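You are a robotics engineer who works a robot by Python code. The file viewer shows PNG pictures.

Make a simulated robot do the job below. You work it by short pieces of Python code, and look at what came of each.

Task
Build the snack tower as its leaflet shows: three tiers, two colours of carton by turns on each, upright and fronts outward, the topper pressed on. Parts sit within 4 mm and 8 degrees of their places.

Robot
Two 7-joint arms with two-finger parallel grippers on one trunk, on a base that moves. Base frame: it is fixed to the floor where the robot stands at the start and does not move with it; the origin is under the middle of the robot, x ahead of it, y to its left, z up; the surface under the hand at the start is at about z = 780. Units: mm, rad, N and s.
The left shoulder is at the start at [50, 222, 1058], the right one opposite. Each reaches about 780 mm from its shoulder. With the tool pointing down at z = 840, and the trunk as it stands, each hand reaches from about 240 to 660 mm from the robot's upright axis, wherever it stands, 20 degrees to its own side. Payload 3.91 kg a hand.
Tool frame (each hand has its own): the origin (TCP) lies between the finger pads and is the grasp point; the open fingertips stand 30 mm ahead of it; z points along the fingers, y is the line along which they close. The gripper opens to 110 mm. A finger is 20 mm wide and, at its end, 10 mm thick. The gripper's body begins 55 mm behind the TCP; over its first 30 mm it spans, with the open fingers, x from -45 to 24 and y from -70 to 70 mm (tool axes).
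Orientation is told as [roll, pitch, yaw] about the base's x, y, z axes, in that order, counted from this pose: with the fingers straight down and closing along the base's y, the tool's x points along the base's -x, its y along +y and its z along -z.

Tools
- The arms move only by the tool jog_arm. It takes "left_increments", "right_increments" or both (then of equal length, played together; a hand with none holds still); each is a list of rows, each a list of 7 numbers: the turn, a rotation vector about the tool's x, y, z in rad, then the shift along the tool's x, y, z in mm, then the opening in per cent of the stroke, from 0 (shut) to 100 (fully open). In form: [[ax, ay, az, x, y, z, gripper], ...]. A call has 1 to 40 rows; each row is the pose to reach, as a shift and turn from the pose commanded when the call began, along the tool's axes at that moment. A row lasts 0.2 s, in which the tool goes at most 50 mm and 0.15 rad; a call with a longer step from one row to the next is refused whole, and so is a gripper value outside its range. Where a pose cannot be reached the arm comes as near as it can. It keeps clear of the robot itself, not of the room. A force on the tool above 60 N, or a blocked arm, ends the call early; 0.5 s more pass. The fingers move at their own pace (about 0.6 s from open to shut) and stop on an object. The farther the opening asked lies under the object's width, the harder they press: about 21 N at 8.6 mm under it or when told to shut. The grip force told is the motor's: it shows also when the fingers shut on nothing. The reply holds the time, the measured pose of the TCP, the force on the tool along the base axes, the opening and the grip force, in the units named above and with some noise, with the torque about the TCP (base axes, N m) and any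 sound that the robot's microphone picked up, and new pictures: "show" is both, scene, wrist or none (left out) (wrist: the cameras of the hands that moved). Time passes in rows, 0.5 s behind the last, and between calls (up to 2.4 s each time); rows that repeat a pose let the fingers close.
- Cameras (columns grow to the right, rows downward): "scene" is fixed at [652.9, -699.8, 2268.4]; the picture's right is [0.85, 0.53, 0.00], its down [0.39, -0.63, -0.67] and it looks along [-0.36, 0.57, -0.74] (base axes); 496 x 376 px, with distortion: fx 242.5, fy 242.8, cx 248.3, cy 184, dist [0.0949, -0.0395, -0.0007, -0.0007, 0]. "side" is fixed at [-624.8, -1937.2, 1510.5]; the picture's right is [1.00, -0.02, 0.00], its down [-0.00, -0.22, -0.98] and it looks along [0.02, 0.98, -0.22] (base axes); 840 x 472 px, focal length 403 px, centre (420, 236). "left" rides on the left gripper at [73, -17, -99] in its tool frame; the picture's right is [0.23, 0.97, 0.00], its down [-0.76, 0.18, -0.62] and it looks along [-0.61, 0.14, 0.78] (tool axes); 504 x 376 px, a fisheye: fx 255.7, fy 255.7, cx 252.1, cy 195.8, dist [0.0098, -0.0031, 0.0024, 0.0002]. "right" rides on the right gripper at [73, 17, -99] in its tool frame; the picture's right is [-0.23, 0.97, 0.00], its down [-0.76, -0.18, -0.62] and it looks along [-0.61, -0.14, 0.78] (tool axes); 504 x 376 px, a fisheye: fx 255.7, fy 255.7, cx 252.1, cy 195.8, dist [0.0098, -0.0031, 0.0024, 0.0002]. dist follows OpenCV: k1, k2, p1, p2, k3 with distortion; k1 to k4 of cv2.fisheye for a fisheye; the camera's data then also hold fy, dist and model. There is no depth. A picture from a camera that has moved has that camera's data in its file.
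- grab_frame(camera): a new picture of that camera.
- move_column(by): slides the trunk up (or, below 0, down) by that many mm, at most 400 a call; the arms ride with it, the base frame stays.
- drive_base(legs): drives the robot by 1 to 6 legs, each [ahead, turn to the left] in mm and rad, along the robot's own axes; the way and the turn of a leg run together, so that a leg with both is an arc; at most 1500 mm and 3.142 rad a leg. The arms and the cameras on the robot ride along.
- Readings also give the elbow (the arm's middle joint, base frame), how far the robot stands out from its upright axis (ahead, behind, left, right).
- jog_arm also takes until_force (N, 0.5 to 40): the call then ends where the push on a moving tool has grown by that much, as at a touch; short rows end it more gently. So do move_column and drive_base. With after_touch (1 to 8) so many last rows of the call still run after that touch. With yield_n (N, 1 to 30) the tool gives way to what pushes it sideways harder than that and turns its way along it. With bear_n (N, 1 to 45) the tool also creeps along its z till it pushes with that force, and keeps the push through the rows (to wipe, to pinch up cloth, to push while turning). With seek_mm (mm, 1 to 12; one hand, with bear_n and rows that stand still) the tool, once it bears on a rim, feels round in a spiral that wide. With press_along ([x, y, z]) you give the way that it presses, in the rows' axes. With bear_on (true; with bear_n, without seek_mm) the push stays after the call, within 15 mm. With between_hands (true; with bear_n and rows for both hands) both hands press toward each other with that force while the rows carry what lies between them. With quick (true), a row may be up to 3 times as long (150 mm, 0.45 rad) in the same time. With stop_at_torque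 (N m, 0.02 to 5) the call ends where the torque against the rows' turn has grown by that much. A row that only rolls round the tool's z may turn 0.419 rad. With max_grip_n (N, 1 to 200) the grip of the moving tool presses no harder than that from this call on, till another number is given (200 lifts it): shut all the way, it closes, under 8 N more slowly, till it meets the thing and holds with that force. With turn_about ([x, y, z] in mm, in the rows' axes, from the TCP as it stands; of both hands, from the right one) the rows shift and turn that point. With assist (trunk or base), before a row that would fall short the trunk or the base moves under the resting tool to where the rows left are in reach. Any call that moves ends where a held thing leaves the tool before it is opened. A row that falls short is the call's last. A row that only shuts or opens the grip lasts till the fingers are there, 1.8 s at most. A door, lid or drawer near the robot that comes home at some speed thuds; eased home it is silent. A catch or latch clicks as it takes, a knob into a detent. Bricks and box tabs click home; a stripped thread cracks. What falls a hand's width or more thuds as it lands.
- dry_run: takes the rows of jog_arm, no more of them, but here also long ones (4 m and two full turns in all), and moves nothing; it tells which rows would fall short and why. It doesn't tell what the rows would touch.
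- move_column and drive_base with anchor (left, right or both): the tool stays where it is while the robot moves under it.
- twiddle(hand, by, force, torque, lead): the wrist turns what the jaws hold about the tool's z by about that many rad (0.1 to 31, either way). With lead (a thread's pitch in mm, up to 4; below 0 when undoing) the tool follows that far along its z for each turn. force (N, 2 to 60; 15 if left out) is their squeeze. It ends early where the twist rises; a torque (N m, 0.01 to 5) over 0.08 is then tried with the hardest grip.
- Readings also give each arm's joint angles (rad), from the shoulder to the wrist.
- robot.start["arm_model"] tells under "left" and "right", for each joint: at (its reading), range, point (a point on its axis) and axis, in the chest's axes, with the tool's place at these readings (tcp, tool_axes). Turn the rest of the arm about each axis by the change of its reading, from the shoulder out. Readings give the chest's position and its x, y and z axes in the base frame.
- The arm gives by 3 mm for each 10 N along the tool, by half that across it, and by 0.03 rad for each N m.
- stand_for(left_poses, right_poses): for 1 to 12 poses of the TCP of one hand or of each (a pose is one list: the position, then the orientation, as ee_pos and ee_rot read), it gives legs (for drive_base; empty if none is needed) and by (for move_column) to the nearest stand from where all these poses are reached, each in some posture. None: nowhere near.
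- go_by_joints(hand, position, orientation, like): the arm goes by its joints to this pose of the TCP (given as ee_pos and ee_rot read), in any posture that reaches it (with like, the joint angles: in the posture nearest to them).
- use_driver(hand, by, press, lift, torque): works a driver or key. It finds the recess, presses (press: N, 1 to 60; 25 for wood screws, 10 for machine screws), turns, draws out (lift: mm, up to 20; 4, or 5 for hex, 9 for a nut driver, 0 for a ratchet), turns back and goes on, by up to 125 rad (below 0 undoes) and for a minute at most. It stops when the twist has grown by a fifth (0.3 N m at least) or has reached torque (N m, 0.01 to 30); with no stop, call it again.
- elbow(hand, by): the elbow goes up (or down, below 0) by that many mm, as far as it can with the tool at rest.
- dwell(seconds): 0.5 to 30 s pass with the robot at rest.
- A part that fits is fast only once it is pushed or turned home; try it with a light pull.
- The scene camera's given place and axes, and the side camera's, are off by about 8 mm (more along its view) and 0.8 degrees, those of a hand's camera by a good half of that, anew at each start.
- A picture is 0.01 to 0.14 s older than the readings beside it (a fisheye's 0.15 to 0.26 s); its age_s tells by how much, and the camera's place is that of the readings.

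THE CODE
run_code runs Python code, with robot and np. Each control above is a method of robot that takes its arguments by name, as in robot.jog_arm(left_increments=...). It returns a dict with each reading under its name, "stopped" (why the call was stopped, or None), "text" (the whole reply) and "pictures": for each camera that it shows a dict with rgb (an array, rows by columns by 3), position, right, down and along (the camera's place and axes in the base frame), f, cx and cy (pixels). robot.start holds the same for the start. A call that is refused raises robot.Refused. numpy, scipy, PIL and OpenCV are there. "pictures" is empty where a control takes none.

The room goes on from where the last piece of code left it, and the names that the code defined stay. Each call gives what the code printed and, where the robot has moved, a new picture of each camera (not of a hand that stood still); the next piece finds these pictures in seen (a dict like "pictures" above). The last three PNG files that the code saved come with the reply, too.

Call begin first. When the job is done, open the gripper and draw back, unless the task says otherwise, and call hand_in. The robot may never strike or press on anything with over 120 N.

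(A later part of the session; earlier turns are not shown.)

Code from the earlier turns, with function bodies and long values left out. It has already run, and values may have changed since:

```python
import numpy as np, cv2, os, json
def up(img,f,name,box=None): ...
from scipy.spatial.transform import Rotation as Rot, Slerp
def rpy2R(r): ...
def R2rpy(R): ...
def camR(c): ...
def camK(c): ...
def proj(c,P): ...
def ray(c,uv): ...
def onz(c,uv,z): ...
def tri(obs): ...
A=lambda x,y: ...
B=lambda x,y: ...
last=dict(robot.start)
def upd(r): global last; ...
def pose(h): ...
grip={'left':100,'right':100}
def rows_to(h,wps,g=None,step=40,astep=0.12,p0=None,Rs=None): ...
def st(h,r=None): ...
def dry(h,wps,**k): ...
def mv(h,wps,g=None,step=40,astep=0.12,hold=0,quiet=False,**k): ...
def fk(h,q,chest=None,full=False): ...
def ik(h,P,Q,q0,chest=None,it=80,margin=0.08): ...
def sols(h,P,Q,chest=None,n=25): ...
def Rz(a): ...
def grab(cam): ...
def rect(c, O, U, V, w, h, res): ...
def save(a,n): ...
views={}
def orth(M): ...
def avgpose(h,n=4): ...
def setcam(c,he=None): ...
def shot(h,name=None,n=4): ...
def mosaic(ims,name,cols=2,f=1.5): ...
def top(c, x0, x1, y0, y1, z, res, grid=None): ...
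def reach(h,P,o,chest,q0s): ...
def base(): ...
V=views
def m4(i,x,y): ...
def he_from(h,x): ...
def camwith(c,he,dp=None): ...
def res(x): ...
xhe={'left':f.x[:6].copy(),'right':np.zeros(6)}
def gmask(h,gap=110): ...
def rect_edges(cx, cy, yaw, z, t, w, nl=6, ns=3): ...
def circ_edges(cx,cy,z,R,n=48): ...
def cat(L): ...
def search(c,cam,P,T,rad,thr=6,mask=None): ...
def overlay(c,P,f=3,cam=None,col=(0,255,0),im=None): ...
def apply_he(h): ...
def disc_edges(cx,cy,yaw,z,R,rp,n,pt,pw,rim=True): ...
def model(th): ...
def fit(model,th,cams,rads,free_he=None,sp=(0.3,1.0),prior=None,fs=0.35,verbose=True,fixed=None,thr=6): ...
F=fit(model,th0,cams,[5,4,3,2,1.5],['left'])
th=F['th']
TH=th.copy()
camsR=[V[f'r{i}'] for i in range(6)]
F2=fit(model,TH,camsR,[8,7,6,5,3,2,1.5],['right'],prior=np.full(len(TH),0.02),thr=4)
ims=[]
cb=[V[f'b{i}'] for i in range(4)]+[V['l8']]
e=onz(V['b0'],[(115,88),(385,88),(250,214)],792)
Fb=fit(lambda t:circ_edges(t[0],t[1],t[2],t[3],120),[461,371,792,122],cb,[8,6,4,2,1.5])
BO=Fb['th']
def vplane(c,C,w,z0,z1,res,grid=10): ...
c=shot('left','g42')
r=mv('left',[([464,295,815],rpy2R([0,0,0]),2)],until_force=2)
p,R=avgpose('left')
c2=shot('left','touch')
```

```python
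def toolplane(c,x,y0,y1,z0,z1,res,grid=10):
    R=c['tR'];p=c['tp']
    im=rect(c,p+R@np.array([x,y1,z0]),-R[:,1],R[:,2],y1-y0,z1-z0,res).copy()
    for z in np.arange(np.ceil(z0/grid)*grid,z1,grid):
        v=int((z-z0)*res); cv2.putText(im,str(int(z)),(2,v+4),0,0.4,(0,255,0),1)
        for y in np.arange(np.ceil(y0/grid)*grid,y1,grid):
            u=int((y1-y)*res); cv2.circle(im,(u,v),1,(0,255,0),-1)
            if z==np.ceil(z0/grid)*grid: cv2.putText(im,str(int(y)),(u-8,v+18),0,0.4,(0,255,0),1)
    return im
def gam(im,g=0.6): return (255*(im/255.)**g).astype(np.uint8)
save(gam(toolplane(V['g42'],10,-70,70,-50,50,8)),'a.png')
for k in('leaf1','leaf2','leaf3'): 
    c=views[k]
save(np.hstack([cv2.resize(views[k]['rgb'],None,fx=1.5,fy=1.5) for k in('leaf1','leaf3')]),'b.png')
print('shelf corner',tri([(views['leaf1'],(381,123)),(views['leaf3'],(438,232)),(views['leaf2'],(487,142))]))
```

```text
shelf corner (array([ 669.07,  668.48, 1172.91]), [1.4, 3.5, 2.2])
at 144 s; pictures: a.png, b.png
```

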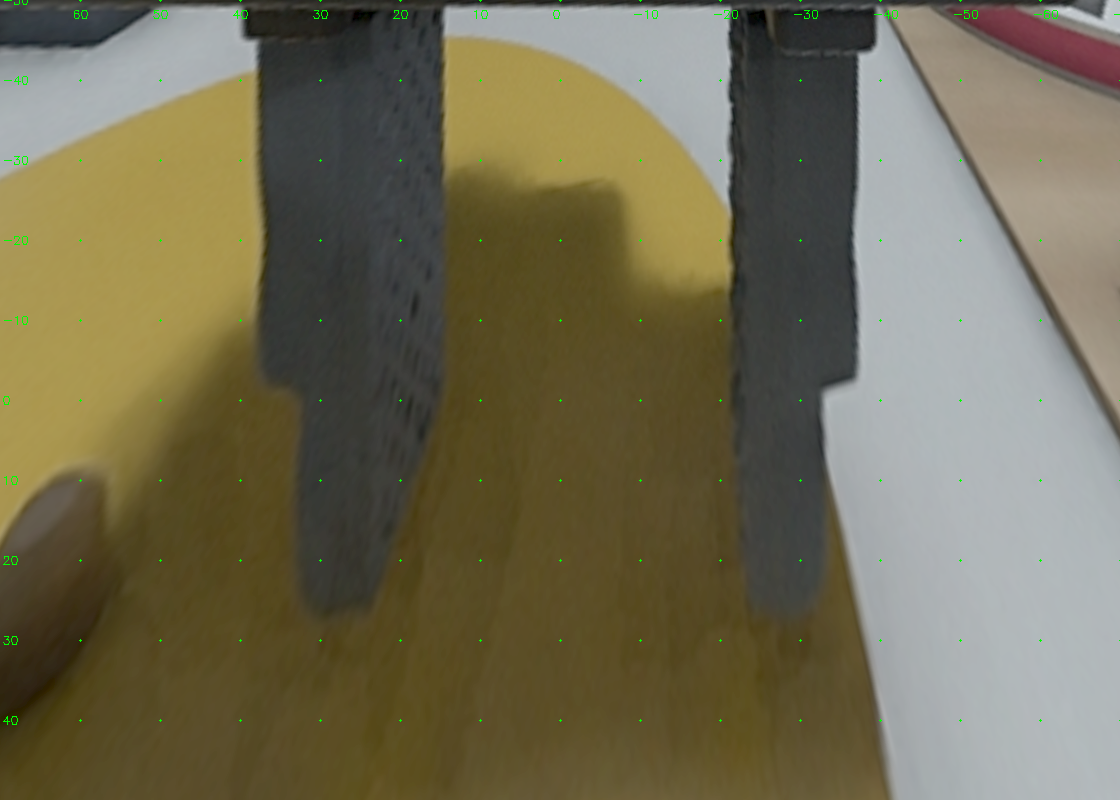

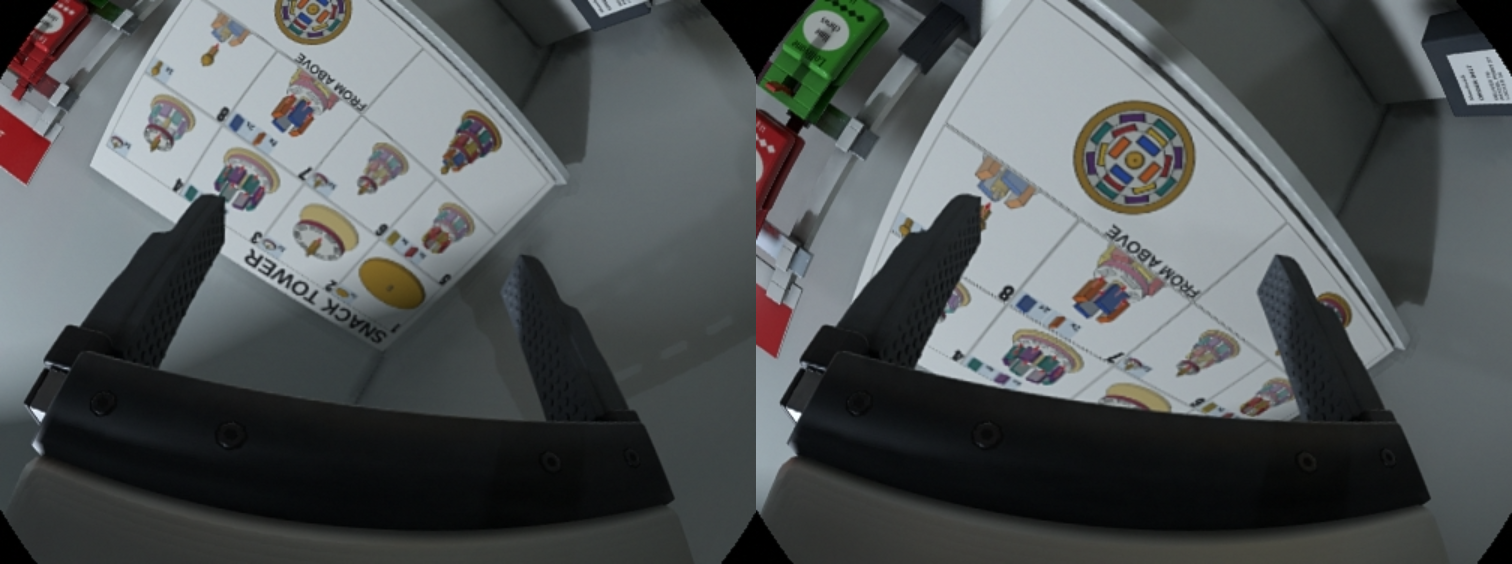

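```python
def Y(a): return rpy2R([0,0,a])
def fine(h,P,R,tol=0.35,n=4,it=3,**k):
    for i in range(it):
        p,Q=avgpose(h,n)
        e=np.linalg.norm(p-P); ea=np.linalg.norm(Rot.from_matrix(Q.T@R).as_rotvec())
        if e<tol and ea<0.003: break
        mv(h,[(P,R)],quiet=True,**k)
    else: p,Q=avgpose(h,n)
    return p,Q
mv('left',[([500,280,910],Y(0)),([585,120,905],Y(0)),([590,74.5,860],Y(0))],g=55)
mv('left',[([635,74.5,858],Y(0))],step=15)
c=shot('left','d1a')
def dfit(cams,th,n,R,rp,rads=(4,3,2,1.5),fixz=False,rim=True,**k):
    m=lambda t:disc_edges(t[0],t[1],t[2]*1e-3,t[3],R,rp,n,20.05,46.97,rim)
    return fit(m,th,cams,rads,prior=[20,20,200,0.05 if fixz else 10],verbose=False,**k)
f=dfit([c],[655.8,74.5,-17,812.2],8,102.05,83.87); print(f['th'],f['n'],f['med'],f['inl'])
```

```text
left pos [590.5, 74.8, 857.9] rot [0.003, -0.006, -0.003] F [0.0, 0.4, 0.3] gap 61.0 gF 0.1 elb [382.8, 269.5, 1104.1] stop None t 146.6
left pos [634.1, 73.4, 860.0] rot [-0.002, 0.007, 0.002] F [-0.4, 0.3, -0.1] gap 61.0 gF 0.1 elb [400.5, 237.6, 1100.1] stop None t 147.6
[656.01  74.22 -17.49 812.77] 102 0.1367693781850094 1.0
at 150 s; pictures: scene, left, side
```

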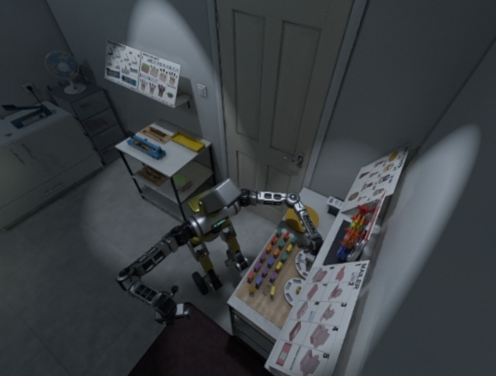

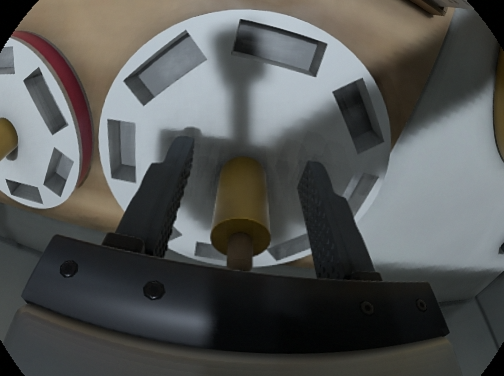

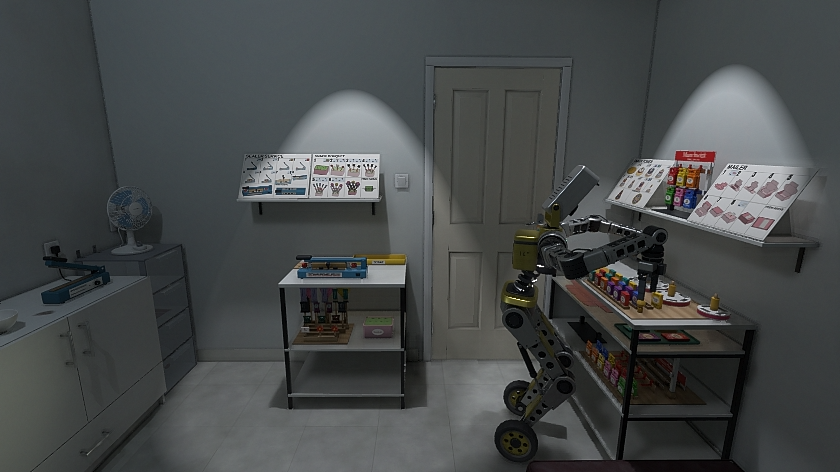

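```python
def gr(h,g,n=2,**k):
    grip[h]=g; r=upd(robot.jog_arm(**{h+'_increments':[[0,0,0,0,0,0,float(g)]]*n},**k)); return r
def rel(h,d,step=10,hold=0,quiet=True,**k):
    p,R=pose(h); return mv(h,[(p+np.array(d,float),R)],step=step,hold=hold,quiet=quiet,**k)
mv('left',[([656,74.3,850],Y(0))],step=10)
print(fine('left',np.array([656,74.3,850]),Y(0))[0])
gr('left',30); gr('left',0,3); st('left')
p,R=avgpose('left'); print(p,last['left_mean force'])
rel('left',[0,0,18],step=5)
c=shot('left','d1b'); st('left'); print(last['left_mean force'])
f=dfit([c],[656,74.3,-17,830.5],8,102.05,83.87); print(f['th'],f['n'],f['med'],f['inl'])
```

```text
left pos [654.3, 73.2, 849.8] rot [0.001, -0.002, -0.005] F [-0.1, -0.5, -0.9] gap 61.0 gF 0.1 elb [412.4, 215.4, 1092.0] stop None t 150.6
[656.6   75.6  850.12]
left pos [656.6, 75.5, 850.1] rot [0.006, 0.0, -0.006] F [0.5, -0.5, -0.2] gap 29.4 gF 21.3 elb [410.7, 213.7, 1099.1] stop None t 162.4
[656.6   75.65 850.1 ] [-0.0, -0.03, 0.32]
left pos [658.2, 74.35, 868.02] rot [0.006, 0.0, -0.006] F [0.4, 0.0, -0.5] gap 29.4 gF 21.0 elb [410.3, 216.6, 1105.7] stop None t 167.6
[0.02, -0.01, -1.18]
[657.74  74.76 -19.67 829.87] 98 0.12322216677844869 0.9795918367346939
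at 168 s; pictures: scene, left, side
```

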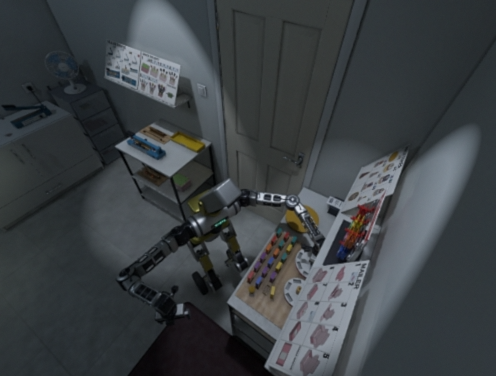

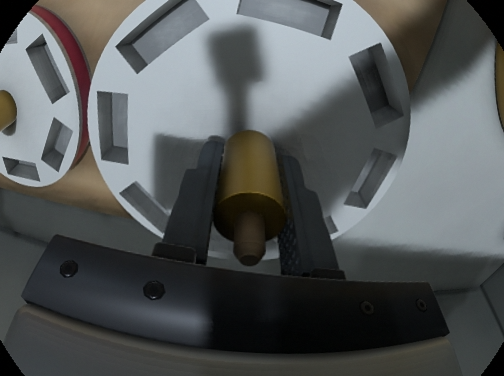

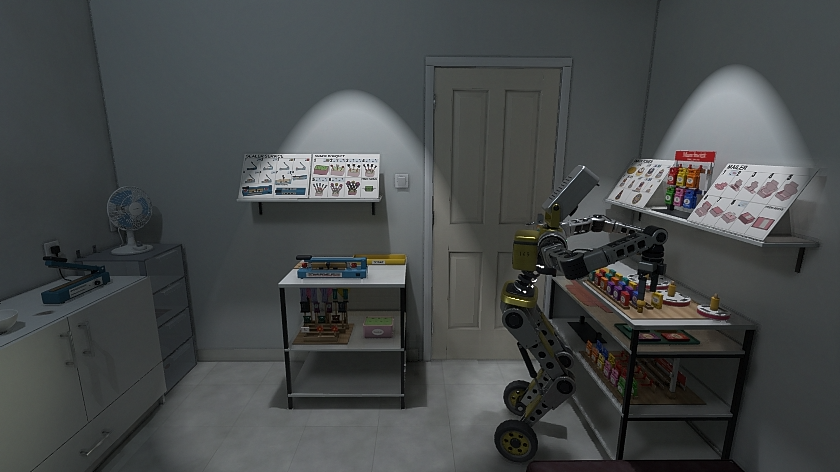

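```python
mv('left',[([640,200,872],Y(0)),([590,285,874],Y(0)),([580,295,900],Y(0))],step=25)
p0,R0_=avgpose('left',6); print(p0,R2rpy(R0_)*1000)
def inc(h,d,rv=(0,0,0),n=1,hold=0,**k):
    p,R=pose(h); d=R.T@np.array(d,float); rv=R.T@np.array(rv,float)
    rows=[[*map(float,rv*(i+1)/n),*map(float,d*(i+1)/n),float(grip[h])] for i in range(n)]
    return upd(robot.jog_arm(**{h+'_increments':rows+[rows[-1]]*hold},**k))
cum=np.zeros(3)
for d in([0,0,0],[.5,0,0],[.5,0,0],[.5,0,0],[.5,0,0],[-.5,0,0],[-.5,0,0],[-.5,0,0],[-.5,0,0],[0,.5,0],[0,.5,0],[0,.5,0],[0,-.5,0],[0,-.5,0],[0,-.5,0],[0,0,-2],[0,0,-2],[0,0,2],[0,0,2]):
    inc('left',d); cum+=d; p,R=avgpose('left',6); print(cum,p-p0,(p-p0-cum),R2rpy(R)*1000)
```

```text
left pos [576.8, 296.3, 899.4] rot [0.005, -0.001, 0.004] F [-0.2, -0.1, -1.1] gap 29.4 gF 20.7 elb [293.9, 357.7, 1094.7] stop None t 170.3
[577.03 296.08 899.58] [5. 1. 4.]
[0. 0. 0.] [-0.03  0.02  0.12] [-0.03  0.02  0.12] [5. 1. 4.]
[0.5 0.  0. ] [ 1.68 -2.1  -0.18] [ 1.18 -2.1  -0.18] [5. 1. 4.]
[1. 0. 0.] [ 2.37 -1.13  0.72] [ 1.37 -1.13  0.72] [5.   1.   3.83]
[1.5 0.  0. ] [ 2.37 -1.1   0.72] [ 0.87 -1.1   0.72] [5. 1. 4.]
[2. 0. 0.] [ 3.77 -1.4   1.02] [ 1.77 -1.4   1.02] [5.   1.   3.83]
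[1.5 0.  0. ] [ 3.77 -1.38  1.02] [ 2.27 -1.38  1.02] [5. 1. 4.]
[1. 0. 0.] [ 1.75 -0.97  0.82] [ 0.75 -0.97  0.82] [5. 1. 4.]
[0.5 0.  0. ] [ 1.55 -0.85 -0.08] [ 1.05 -0.85 -0.08] [5. 1. 4.]
[0. 0. 0.] [ 1.6  -0.8   0.52] [ 1.6  -0.8   0.52] [5. 1. 4.]
[0.  0.5 0. ] [ 1.57 -0.78  0.52] [ 1.57 -1.28  0.52] [5. 1. 4.]
[0. 1. 0.] [ 1.93 -1.38  0.  ] [ 1.93 -2.38  0.  ] [5. 1. 4.]
[0.  1.5 0. ] [1.52 0.77 0.72] [ 1.52 -0.73  0.72] [5.   1.   3.83]
[0. 1. 0.] [1.5  0.72 0.72] [ 1.5  -0.28  0.72] [5. 1. 4.]
[0.  0.5 0. ] [1.22 0.38 0.68] [ 1.22 -0.12  0.68] [5. 1. 4.]
[0. 0. 0.] [ 0.78 -1.32 -1.13] [ 0.78 -1.32 -1.13] [5. 1. 4.]
[ 0.  0. -2.] [ 1.07  0.1  -0.97] [1.07 0.1  1.03] [5. 1. 4.]
[ 0.  0. -4.] [ 0.37 -0.65 -3.58] [ 0.37 -0.65  0.42] [5. 1. 4.]
[ 0.  0. -2.] [ 0.07 -1.48 -2.07] [ 0.07 -1.48 -0.07] [5. 1. 4.]
[0. 0. 0.] [1.77 0.82 0.43] [1.77 0.82 0.43] [5. 1. 4.]
at 239 s; pictures: scene, left, side
```

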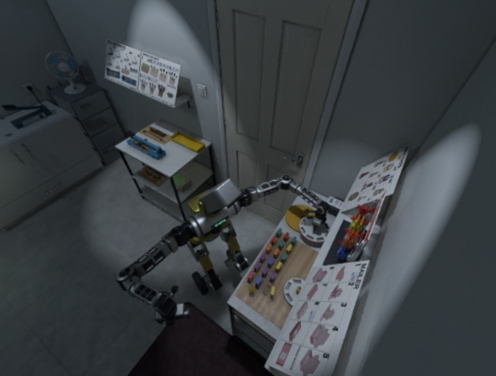

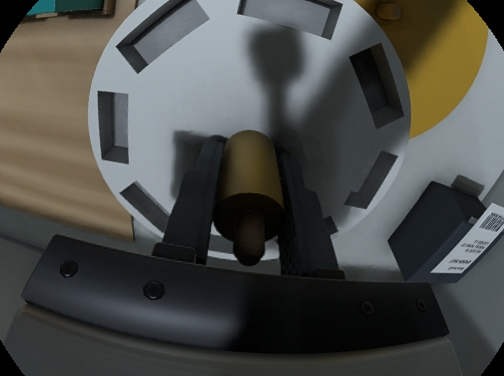

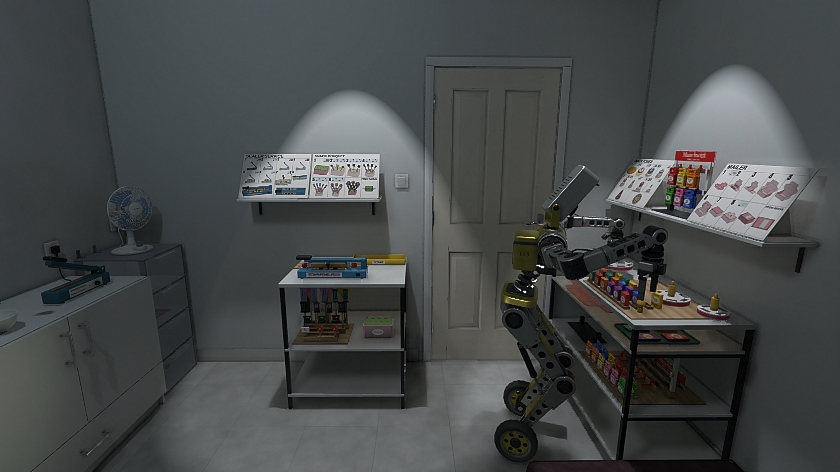

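```python
def gimg(h='left'): return cv2.cvtColor(robot.grab_frame(camera=h)['pictures'][h]['rgb'],cv2.COLOR_RGB2GRAY)
g0=gimg(); pts=np.array([[[487,215]],[[470,248]],[[390,12]]],np.float32)
cum=np.zeros(3); p0=pose('left')[0]
for d in([.5,0,0],[.5,0,0],[.5,0,0],[.5,0,0],[-.5,0,0],[-.5,0,0],[-.5,0,0],[-.5,0,0],[0,.5,0],[0,.5,0],[0,.5,0],[0,-.5,0],[0,-.5,0],[0,-.5,0],[0,0,-2],[0,0,2]):
    inc('left',d); cum+=d; upd(robot.dwell(seconds=0.5))
    q=cv2.calcOpticalFlowPyrLK(g0,gimg(),pts,None,winSize=(21,21),maxLevel=1)[0]
    print(cum,(q-pts).ravel(),pose('left')[0]-p0,last['left_joint angles'])
```

```text
[0.5 0.  0. ] [ 0.09 -0.07 -0.05  0.01  0.14  0.03] [ 0.    0.   -0.02] [1.827, 1.408, -1.841, 1.347, 1.611, -1.564, 0.288]
[1. 0. 0.] [ 1.06 -0.56  1.22 -0.6   1.32 -1.63] [ 0.3  -2.1  -0.22] [1.824, 1.403, -1.841, 1.34, 1.613, -1.56, 0.286]
[1.5 0.  0. ] [ 1.11 -0.65  0.92 -0.5   1.41 -1.53] [ 0.2  -2.   -0.12] [1.824, 1.403, -1.841, 1.34, 1.613, -1.56, 0.286]
[2. 0. 0.] [ 1.17 -0.7   0.92 -0.5   1.51 -1.51] [ 0.2  -2.   -0.22] [1.824, 1.403, -1.841, 1.34, 1.613, -1.56, 0.286]
[1.5 0.  0. ] [ 1.09 -0.64  0.99 -0.53  1.4  -1.54] [ 0.3  -2.   -0.22] [1.824, 1.403, -1.841, 1.34, 1.613, -1.56, 0.286]
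[1. 0. 0.] [ 0.96 -0.54  1.06 -0.52  1.16 -1.56] [ 0.2  -2.   -0.22] [1.824, 1.403, -1.841, 1.34, 1.613, -1.56, 0.286]
[0.5 0.  0. ] [-0.22 -0.06 -0.21 -0.1  -0.13 -0.15] [-0.9  -1.5  -0.22] [1.826, 1.408, -1.84, 1.347, 1.611, -1.564, 0.288]
[0. 0. 0.] [ 0.2  -0.03  0.16  0.07 -0.01 -0.36] [-0.8  -1.5  -0.72] [1.824, 1.407, -1.84, 1.347, 1.611, -1.562, 0.288]
[0.  0.5 0. ] [ 0.21 -0.06  0.11  0.06  0.14 -0.35] [-0.8  -1.5  -0.72] [1.826, 1.407, -1.84, 1.347, 1.611, -1.562, 0.288]
[0. 1. 0.] [-0.77  0.17 -0.64  0.17 -1.73 -0.38] [-1.    0.6   0.68] [1.826, 1.41, -1.84, 1.346, 1.609, -1.564, 0.286]
[0.  1.5 0. ] [-0.5  -0.14 -0.59  0.06 -1.35 -0.4 ] [-0.9   0.5   0.68] [1.826, 1.41, -1.84, 1.346, 1.609, -1.564, 0.286]
[0. 1. 0.] [-0.72  0.13 -0.51  0.06 -1.69 -0.46] [-1.    0.5   0.68] [1.826, 1.41, -1.84, 1.346, 1.609, -1.564, 0.286]
[0.  0.5 0. ] [ 0.45 -0.22  0.13  0.11  0.37 -0.52] [-0.3  -1.6  -1.22] [1.824, 1.407, -1.84, 1.346, 1.611, -1.562, 0.286]
[0. 0. 0.] [ 0.27 -0.06  0.16  0.1   0.03 -0.53] [-0.3  -1.5  -1.12] [1.824, 1.407, -1.84, 1.346, 1.611, -1.562, 0.286]
[ 0.  0. -2.] [1.21 1.63 0.88 1.61 1.57 0.14] [-1.1  -0.6  -2.32] [1.819, 1.408, -1.841, 1.347, 1.611, -1.557, 0.288]
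[0. 0. 0.] [ 0.08 -0.06 -0.   -0.    0.07 -0.18] [-0.6  -1.5  -1.42] [1.822, 1.408, -1.836, 1.347, 1.611, -1.564, 0.288]
at 253 s; pictures: scene, side
```

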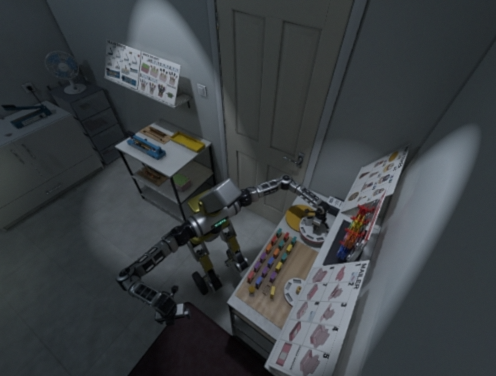

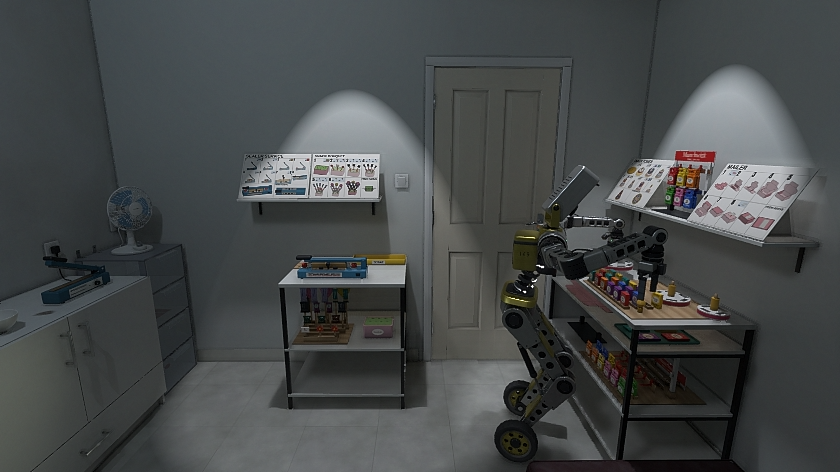

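```python
def skew(v): return np.array([[0,-v[2],v[1]],[v[2],0,-v[0]],[-v[1],v[0],0]])
KF={}
def kreset(h):
    p,R=pose(h); KF[h]=dict(p=p,R=R,C=np.diag([.8**2]*3+[.005**2]*3))
def kupd(h,p,R,sp,sr):
    k=KF[h]; e=np.r_[p-k['p'],Rot.from_matrix(R@k['R'].T).as_rotvec()]
    N=np.diag(np.r_[np.ones(3)*sp,np.ones(3)*sr]**2); K=k['C']@np.linalg.inv(k['C']+N); d=K@e
    k['p']=k['p']+d[:3]; k['R']=Rot.from_rotvec(d[3:]).as_matrix()@k['R']; k['C']=(np.eye(6)-K)@k['C']; return e
def cp(h='left'): return KF[h]['p'].copy(),KF[h]['R'].copy()
def go(h,wps,g=None,step=35,astep=0.12,hold=0,quiet=True,**kw):
    k=KF[h]; p0,Rs=cp(h)
    rows=rows_to(h,wps,g,step,astep,p0,Rs); rows+=[rows[-1]]*hold
    assert len(rows)<=40,len(rows)
    if g is not None: grip[h]=g
    r=upd(robot.jog_arm(**{h+'_increments':rows},**kw))
    d=Rs@np.array(rows[-1][3:6]); rv=np.array(rows[-1][:3]); pm,Rm=pose(h)
    special=any(a in kw for a in('bear_n','yield_n','seek_mm'))
    if r['stopped'] or special:
        u=d/(np.linalg.norm(d)+1e-9)
        k['p']=p0+u*((pm-p0)@u); k['C'][:3,:3]+=np.outer(u,u)*4+np.eye(3)*(4 if special else 0.1)
        if np.linalg.norm(rv)>0.01 or special: k['R']=Rm; k['C'][3:,3:]+=np.eye(3)*.005**2
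        kupd(h,pm,Rm,0.75,1)
    else:
        A=np.eye(6); A[:3,3:]=-skew(d); k['C']=A@k['C']@A.T+np.diag([.05**2]*3+[.0002**2]*3)
        k['p']=p0+d; k['R']=Rs@Rot.from_rotvec(rv).as_matrix()
        e=np.linalg.norm(pm-k['p']); ea=np.linalg.norm(Rot.from_matrix(Rm@k['R'].T).as_rotvec())
        Fm=np.linalg.norm(r[h+'_contact_force'])
        if Fm<3.5:
            if e>4 or ea>0.025: print('!! off track',e,ea); kreset(h)
            elif np.linalg.norm(d)>1.5: kupd(h,pm,Rm,0.75,0.004 if (np.linalg.norm(rv)>0.03 or np.linalg.norm(d)>40) else 1)
    if not quiet or (r['stopped'] and 'until_force' not in kw): st(h,r)
    return r
def ks(h='left'):
    k=KF[h]; print('cmd',k['p'],R2rpy(k['R'])*1e3,'sd',np.sqrt(np.diag(k['C']))*[1,1,1,1e3,1e3,1e3],'| read',last[h+'_ee_pos'],last[h+'_ee_rot'],'F',last[h+'_contact_force'])
def shot(h,name=None,n=1):
    upd(robot.dwell(seconds=0.5))
    c=dict(robot.grab_frame(camera=h)['pictures'][h]); c['tp'],c['tR']=cp(h); c['hand']=h; c['gap']=last[h+'_finger_gap']
    setcam(c)
    if name: views[name]=c
    return c
kreset('left')
for w in[([570,300,895],Y(0.1)),([560,300,900],Y(-0.1)),([555,310,895],Y(0.1)),([550,320,900],Y(0))]:
    go('left',[w]); ks()
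c=shot('left','d1c')
# disc in the tool frame (6 dof) 
def tool_disc(c,n,R,rp,z0,yaw0=0):
    cc=dict(c); cc['tp']=np.zeros(3); cc['tR']=Y(0); setcam(cc)
    P0_,T0_=disc_edges(0,0,0,0,R,rp,n,20.05,46.97)
    def m(t):
        Q=Rot.from_rotvec(t[3:]*1e-3).as_matrix(); return P0_@Q.T+t[:3],T0_@Q.T
    f=fit(m,[0,0,z0,0,0,yaw0],[cc],(4,3,2,1.5),sp=(.001,.001),prior=[10,10,10,50,50,100],verbose=False)
    return f
f=tool_disc(c,8,102.05,83.87,-38,-15); print(f['th'],f['sd'][:6],f['n'],f['inl'])
```

```text
cmd [569.52 299.89 896.6 ] [-3.53  2.05 98.22] sd [0.55 0.55 0.55 3.12 3.12 3.12] | read [569.1, 299.8, 898.0] [-0.006, 0.003, 0.097] F [0.0, -0.4, -0.9]
cmd [560.67 300.46 899.93] [  -1.54   -0.38 -100.91] sd [0.44 0.44 0.44 2.47 2.46 2.46] | read [561.9, 301.3, 899.8] [-0.004, -0.001, -0.102] F [0.1, 0.2, -1.7]
cmd [555.18 310.05 895.01] [-1.65 -0.01 99.94] sd [0.38 0.38 0.38 2.1  2.1  2.1 ] | read [555.7, 310.2, 895.1] [-0.006, 0.0, 0.1] F [-0.1, -0.6, -0.9]
cmd [549.92 319.8  900.13] [-0.36 -1.04 -0.76] sd [0.34 0.34 0.35 1.87 1.87 1.86] | read [549.6, 319.0, 900.7] [-0.002, -0.005, -0.004] F [0.0, -0.3, -1.0]
[ -0.47   0.32 -38.15  -2.15  -0.37 -14.44] [0.09 0.11 0.11 2.37 2.21 1.29] 102 0.9803921568627451
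at 257 s; pictures: scene, left, side
```

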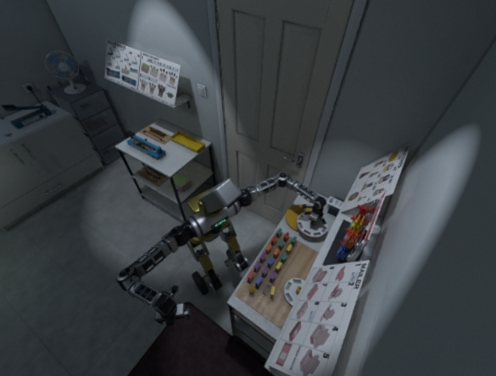

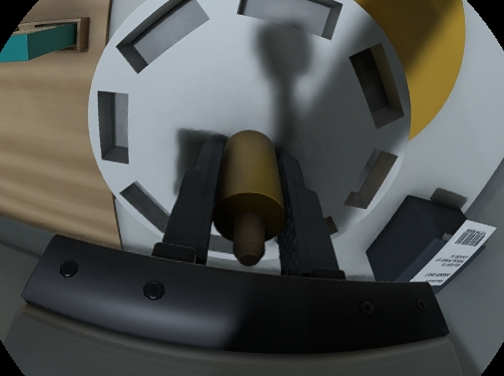

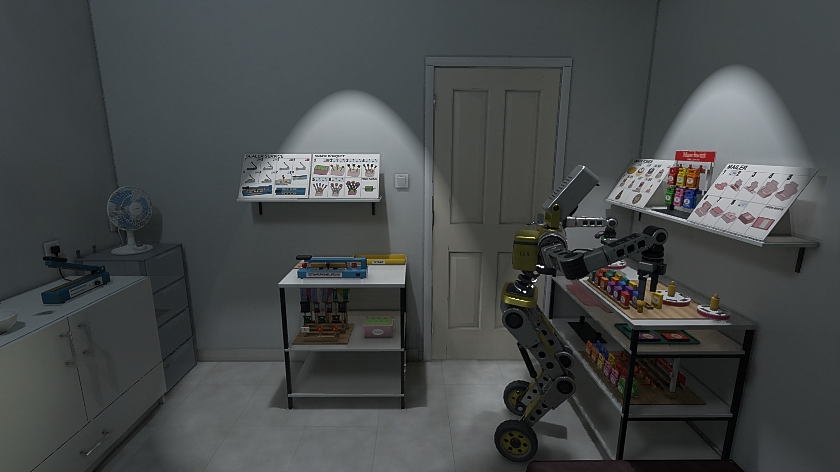

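```python
T1=np.array([464.75,370.93])
xy=T1+[0.47,-0.32]; Rd=Y(0.0144)
for z in(900,894,888):
    go('left',[([*xy,z],Rd)]); ks()
r=go('left',[([*xy,852],Rd,3)],until_force=4); print(r['text'][-300:]); ks()
upd(robot.dwell(seconds=0.5)); print(last['left_mean force'],last['left_moment'])
```

```text
cmd [465.03 370.4  899.87] [ 0.35 -0.28 15.19] sd [0.33 0.34 0.35 1.69 1.67 1.65] | read [464.4, 369.8, 899.3] [0.003, 0.0, 0.016] F [-0.5, 0.5, -0.4]
cmd [465.18 370.73 893.91] [-0.09 -0.15 14.25] sd [0.3  0.31 0.32 1.69 1.66 1.63] | read [464.9, 371.3, 893.5] [0.001, 0.002, 0.016] F [1.1, -0.8, -2.1]
cmd [465.14 370.68 887.97] [-0.02 -0.03 14.38] sd [0.28 0.29 0.3  1.69 1.66 1.63] | read [464.6, 371.1, 887.8] [0.001, 0.0, 0.016] F [0.3, 0.1, -1.8]
0, 566.0]
chest position: [10.6, -85.6, 1076.2]
chest axes: [[0.9393, -0.343, 0.0], [0.343, 0.9393, 0.0], [0.0, 0.0, 1.0]]
stops so far: 1
stopped in row 11 (left hand): the force on the tool changed by as much as was asked; the commanded pose now lies on the row's line, as far along as the tool got
cmd [465.37 370.68 863.1 ] [-0.01 -0.05 14.25] sd [0.37 0.37 0.7  1.69 1.66 1.61] | read [465.9, 370.8, 863.1] [0.001, 0.0, 0.016] F [0.9, -0.6, -0.2]
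[0.33, 0.1, 0.21] [-0.08, 0.03, 0.05]
at 262 s; pictures: scene, left, side
```

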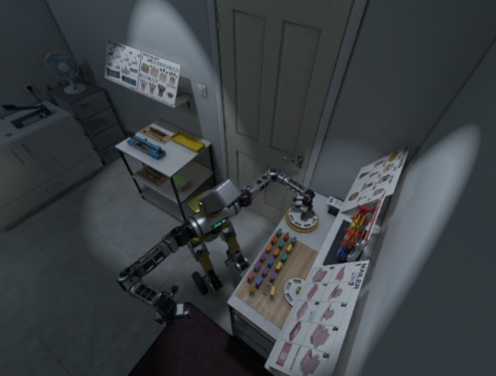

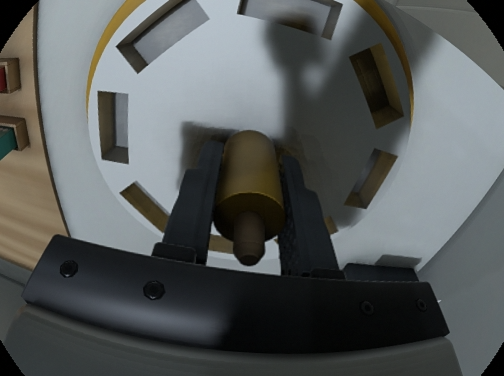

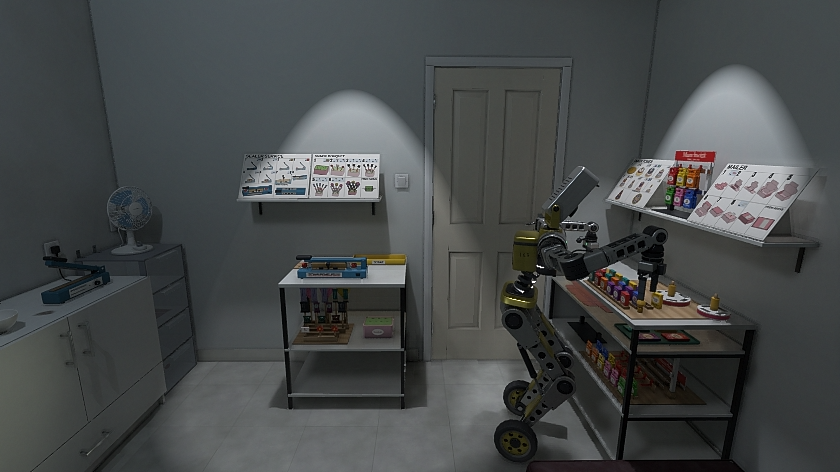

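```python
save(np.hstack([vplane(V['l0'],[652.34-80,-125.11],60,775,830,8,5),vplane(V['l5'],[530,-209.67],90,775,870,8,5)[:440]]),'a.png')
# mat edge height from two views: draw the left edge of the mat on planes
for z in(784,787,790):
    print(z,onz(V['l0'],[(232/3,20/3),(226/3,250/3)],z)[:,:2].ravel(),onz(V['l4'],[((635+0)/1.5,365/1.5),(740/1.5,250/1.5)],z)[:,:2].ravel())
r=go('left',[([*xy,850],Rd,1.5)],until_force=12); print(r['stopped'],[l for l in r['text'].split('\n') if 'sound' in l or 'click' in l]); ks()
upd(robot.dwell(seconds=0.5)); print(last['left_mean force'],last['left_moment'])
c=shot('left','d1d'); f=tool_disc(c,8,102.05,83.87,-38,-15); print(f['th'],f['inl'])
```

```text
784 [ 394.97 -329.91  483.49 -331.66] [ 361.99 -373.05  538.55 -347.48]
787 [ 395.01 -327.77  482.5  -329.5 ] [ 363.15 -367.87  537.49 -342.62]
790 [ 395.04 -325.63  481.5  -327.35] [ 364.31 -362.68  536.42 -337.76]
stopped in row 6 (left hand): the force on the tool changed by as much as was asked; the commanded pose now lies on the row's line, as far along as the tool got []
cmd [465.55 370.72 863.1 ] [-0.01 -0.06 14.18] sd [0.41 0.41 0.71 1.69 1.66 1.61] | read [466.0, 370.8, 863.1] [0.001, 0.0, 0.016] F [0.4, 1.5, 1.3]
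[-0.02, 0.65, 0.09] [-0.1, 0.07, 0.02]
[ -0.5    0.33 -38.13  -3.1    0.34 -14.22] 0.98
at 265 s; pictures: scene, side, a.png
```

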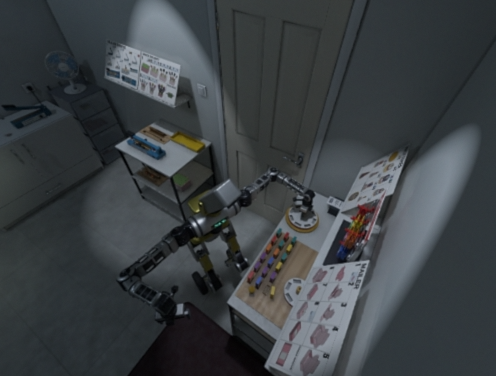

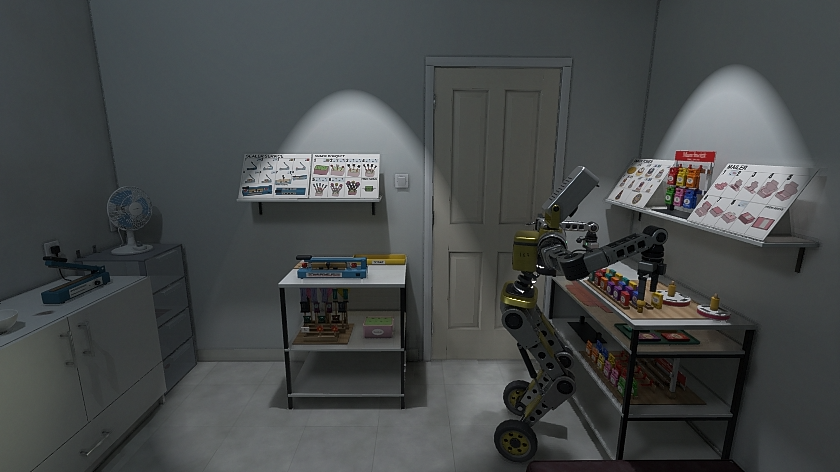

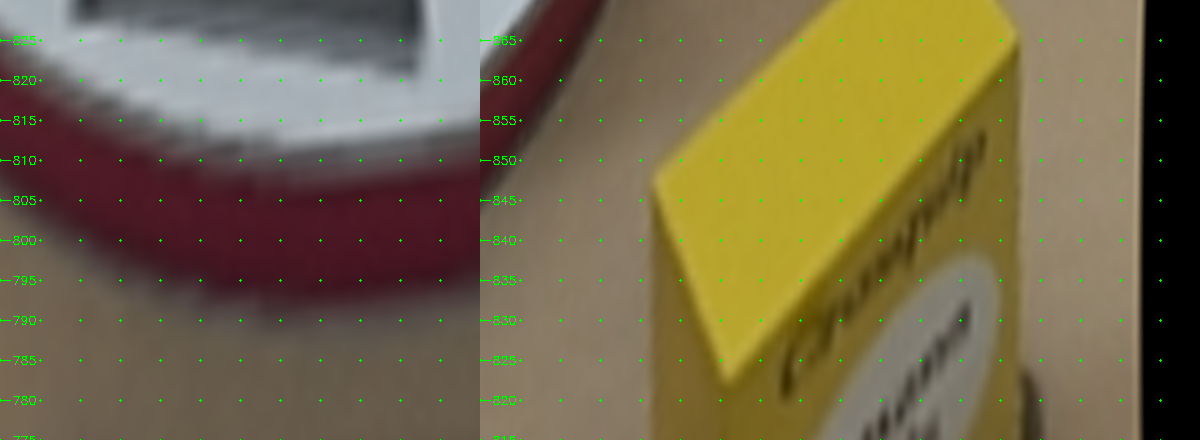

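```python
gr('left',45,3); go('left',[([*xy,940],Rd)],step=20); gr('left',100,3)
cs=[]
for i,w in enumerate([[([490,371,945],Y(0))],[([465,345,945],Y(-1.57))],[([440,371,945],Y(-3.0))],[([455,380,945],Y(-1)),([465,395,945],Y(1.4))]]):
    go('left',w); ks(); cs.append(shot('left',f't1_{i}'))
f=dfit(cs,[464.8,370.9,0,824.5],8,102.05,83.87); print(f['th'],f['sd'][:4],f['n'],f['med'],f['inl']); print(f['dp'])
mosaic([c['rgb'] for c in cs],'a.png')
```

```text
cmd [489.94 370.74 944.77] [ 0.27 -0.02  0.  ] sd [0.34 0.34 0.43 1.56 1.53 1.51] | read [489.7, 369.7, 944.3] [0.002, 0.002, 0.001] F [0.0, -0.8, 0.2]
cmd [464.94 344.92 944.58] [   -0.27     0.32 -1570.62] sd [0.31 0.31 0.37 1.45 1.43 1.42] | read [464.6, 344.5, 943.3] [-0.003, 0.001, -1.575] F [0.7, -0.3, -0.4]
cmd [440.06 370.88 944.84] [   -0.45     0.28 -3000.6 ] sd [0.29 0.29 0.34 1.38 1.36 1.35] | read [440.4, 370.1, 944.2] [-0.003, 0.002, -3.006] F [-0.5, 0.6, 0.8]
cmd [464.97 394.95 944.91] [   0.29    0.11 1400.15] sd [0.28 0.27 0.31 1.31 1.29 1.29] | read [464.7, 394.6, 944.5] [0.003, 0.001, 1.401] F [-0.3, 0.1, 1.0]
[464.76 370.37   3.73 824.36] [0.17 0.17 0.83 0.17] 595 0.10912781955731701 0.9781512605042016
[[-0.23 -0.6  -0.48 -0.97  0.21  0.56]
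 [ 0.03  0.   -0.04 -0.08  0.03 -0.13]
 [ 0.25  0.39  0.16  0.64 -0.35 -0.11]
 [-0.06  0.2   0.36  0.34  0.21 -0.07]]
at 285 s; pictures: scene, left, side, a.png
```

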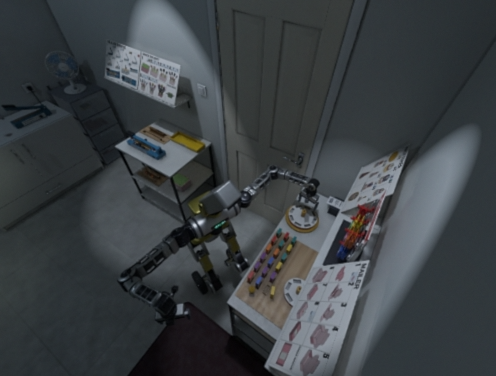

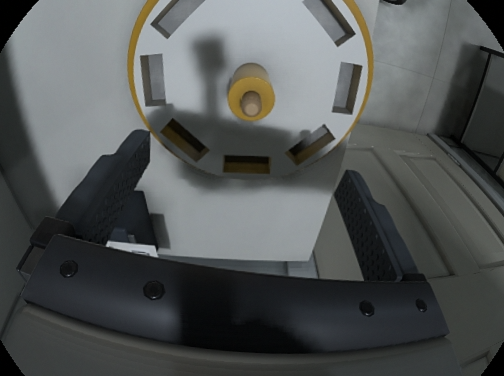

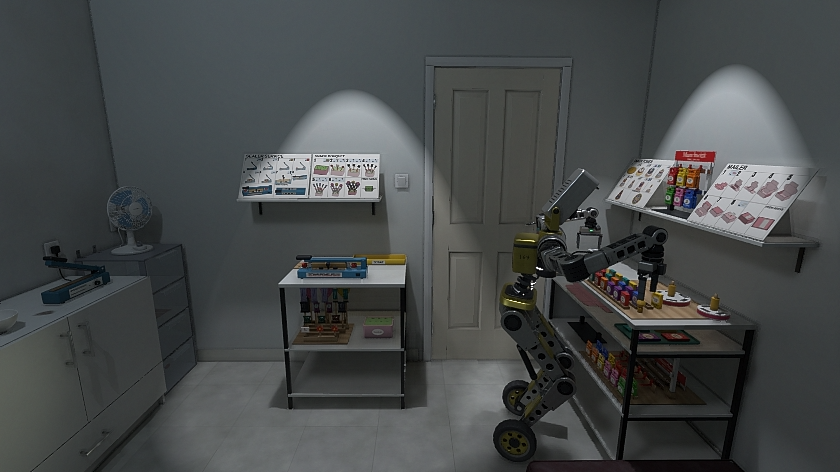

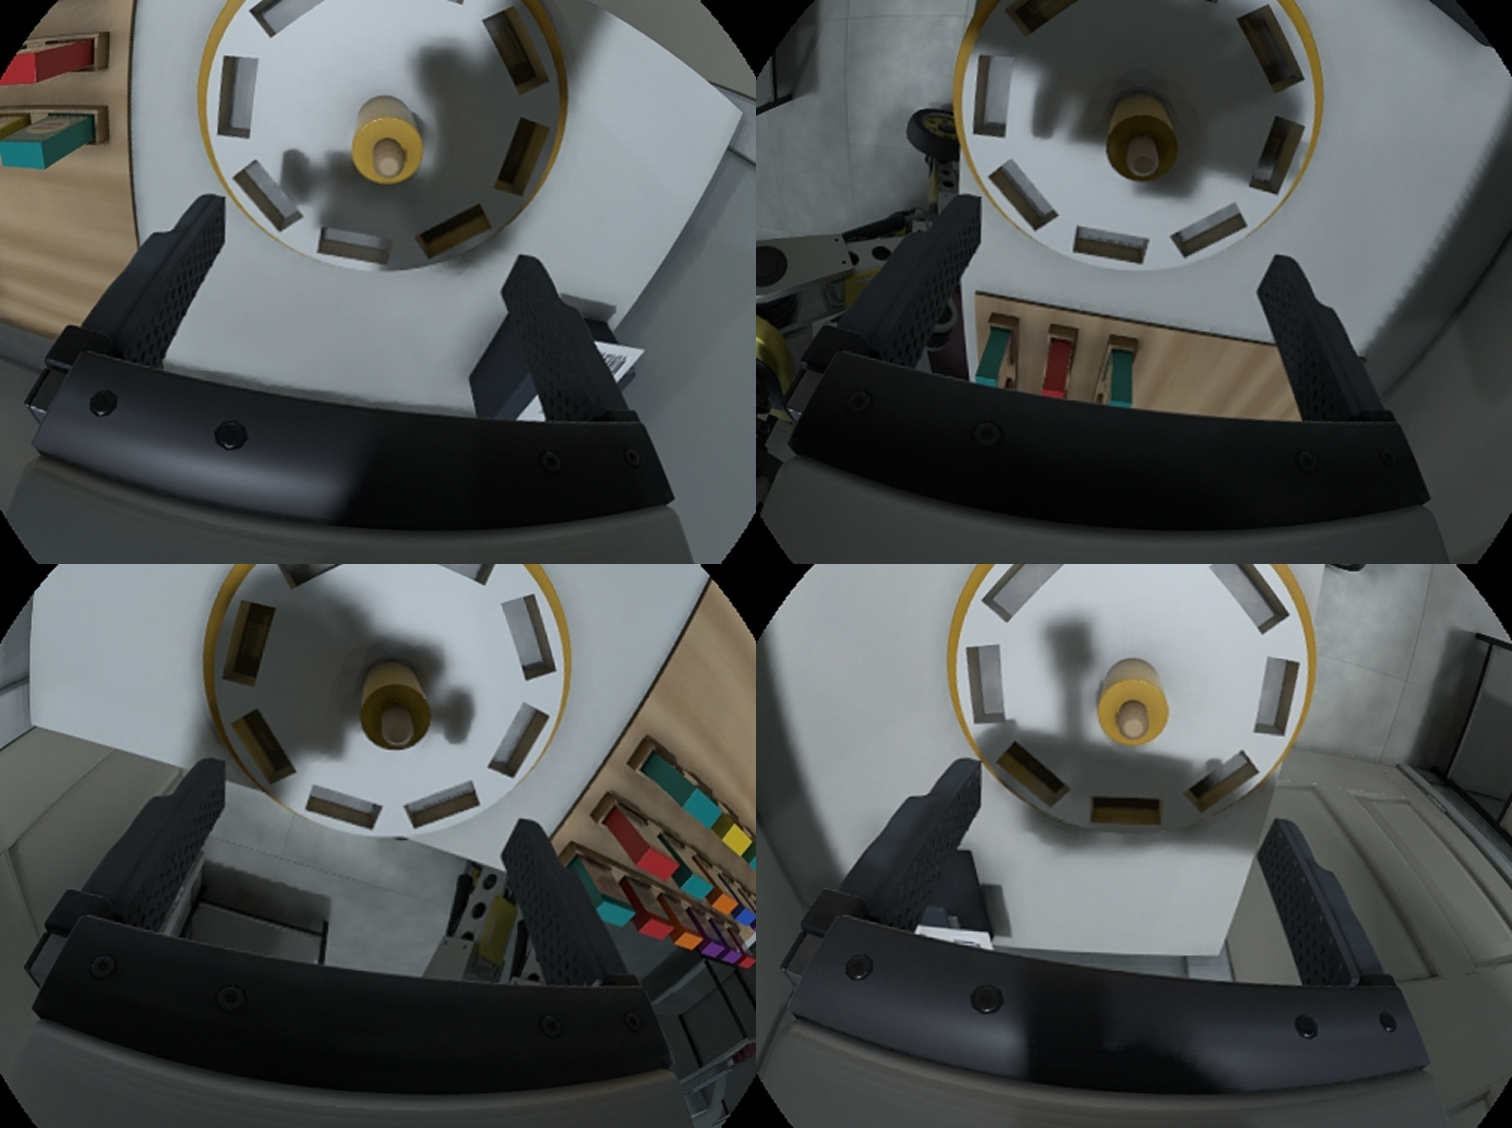

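```python
TIER={1:dict(c=np.array([464.76,370.37]),yaw=0.0037,z=824.36,R=102.05,rp=83.87,n=8)}
CW,CT,CH=44.8,17.85,70.0
BODY=np.ones((376,504),np.uint8)
cv2.fillPoly(BODY,[np.array([(0,290),(48,229),(115,243),(200,259),(290,269),(360,274),(436,277),(460,335),(504,345),(504,376),(0,376)])],0)
yy,xx=np.mgrid[:376,:504]; BODY[np.hypot(xx-252,yy-196)>272]=0; BODY[:4]=0;BODY[:,:4]=0;BODY[:,-4:]=0
def hit(o,P,box,pad=0):
    C,R,hf=box; a=(o-C)@R; b=(P-C)@R; d=b-a; d=np.where(np.abs(d)<1e-9,1e-9,d); hf=np.array(hf)+pad
    t1=(-hf-a)/d; t2=(hf-a)/d; tn=np.minimum(t1,t2).max(1); tf=np.maximum(t1,t2).min(1)
    return (tn<tf)&(tn<1)&(tf>0)
def finger_boxes(c):
    g=c['gap']/2; B=[]
    for sg in(1,-1):
        for cen,hf in(([0,sg*(g+5),22],[7.5,5,8]),([0,sg*(g+5),6],[10,5,8]),([0,sg*(g+7.5),-24],[10.5,7.5,22]),([0,sg*(g+9),-50],[13,10,7])):
            B.append((c['tp']+c['tR']@np.array(cen),c['tR'],hf))
    return B
def cbox(x,y,yaw,ztop): return (np.array([x,y,ztop-CH/2]),Rz(yaw),[CT/2,CW/2,CH/2])
_search=search
def search(c,cam,P,T,rad,thr=6,mask=None):
    if 'boxes' not in c: return _search(c,cam,P,T,rad,thr,mask)
    ok=np.ones(len(P),bool); o=cam['position']
    for b in finger_boxes(c): ok&=~hit(o,P,b,1.3)
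    for b in c['boxes']:
        inside=(np.abs((P-b[0])@b[1])<np.array(b[2])+3).all(1)   # the box's own edges
        ok&=~np.where(inside,hit(o,P,b,-3.2),hit(o,P,b,1.5))
    ii=np.where(ok)[0]
    idx,uv,nn=_search(c,cam,P[ii],T[ii],rad,thr,BODY)
    c['used']=ii[idx]; return ii[idx],uv,nn
STOCK={(i,j):np.array([*TH[3*(6*i+j):3*(6*i+j)+2],TH[3*(6*i+j)+2]*1e-3]) for i in range(3) for j in range(6)}
ZTOP=857.6
def stock_boxes(): return [cbox(*v,ZTOP) for v in STOCK.values()]
def locate(c,key):
    c['boxes']=stock_boxes(); v=STOCK[key]
    m=lambda t:rect_edges(t[0],t[1],t[2]*1e-3,t[3],17.73,44.67,16,7)
    f=fit(m,[v[0],v[1],v[2]*1e3,ZTOP],[c],(4,2.5,1.5),sp=(.001,.001),prior=[5,5,50,0.6],verbose=False,thr=4)
    f['P']=m(f['th'])[0]; return f
key=(2,0); v=STOCK[key]
go('left',[([480,260,945],Y(0.5)),([v[0],v[1],925],Y(v[2]))],g=49)
go('left',[([v[0],v[1],900],Y(v[2]))],step=8); ks()
c=shot('left','p0'); f=locate(c,key); print(v,f['th'],f['sd'][:4],f['n'],f['inl'],c['gap'])
save(overlay(c,f['P'][c['used']]),'a.png')
```

```text
cmd [497.25 144.34 900.14] [ -0.26  -0.04 -17.28] sd [0.31 0.25 0.33 1.16 1.26 1.15] | read [497.3, 144.3, 900.7] [0.007, -0.003, -0.018] F [0.1, 0.1, -0.2]
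[497.23 144.35  -0.02] [497.31 144.29  -7.64 857.18] [0.25 0.13 8.26 0.44] 46 0.9782608695652174 53.6
at 289 s; pictures: scene, left, side, a.png
```

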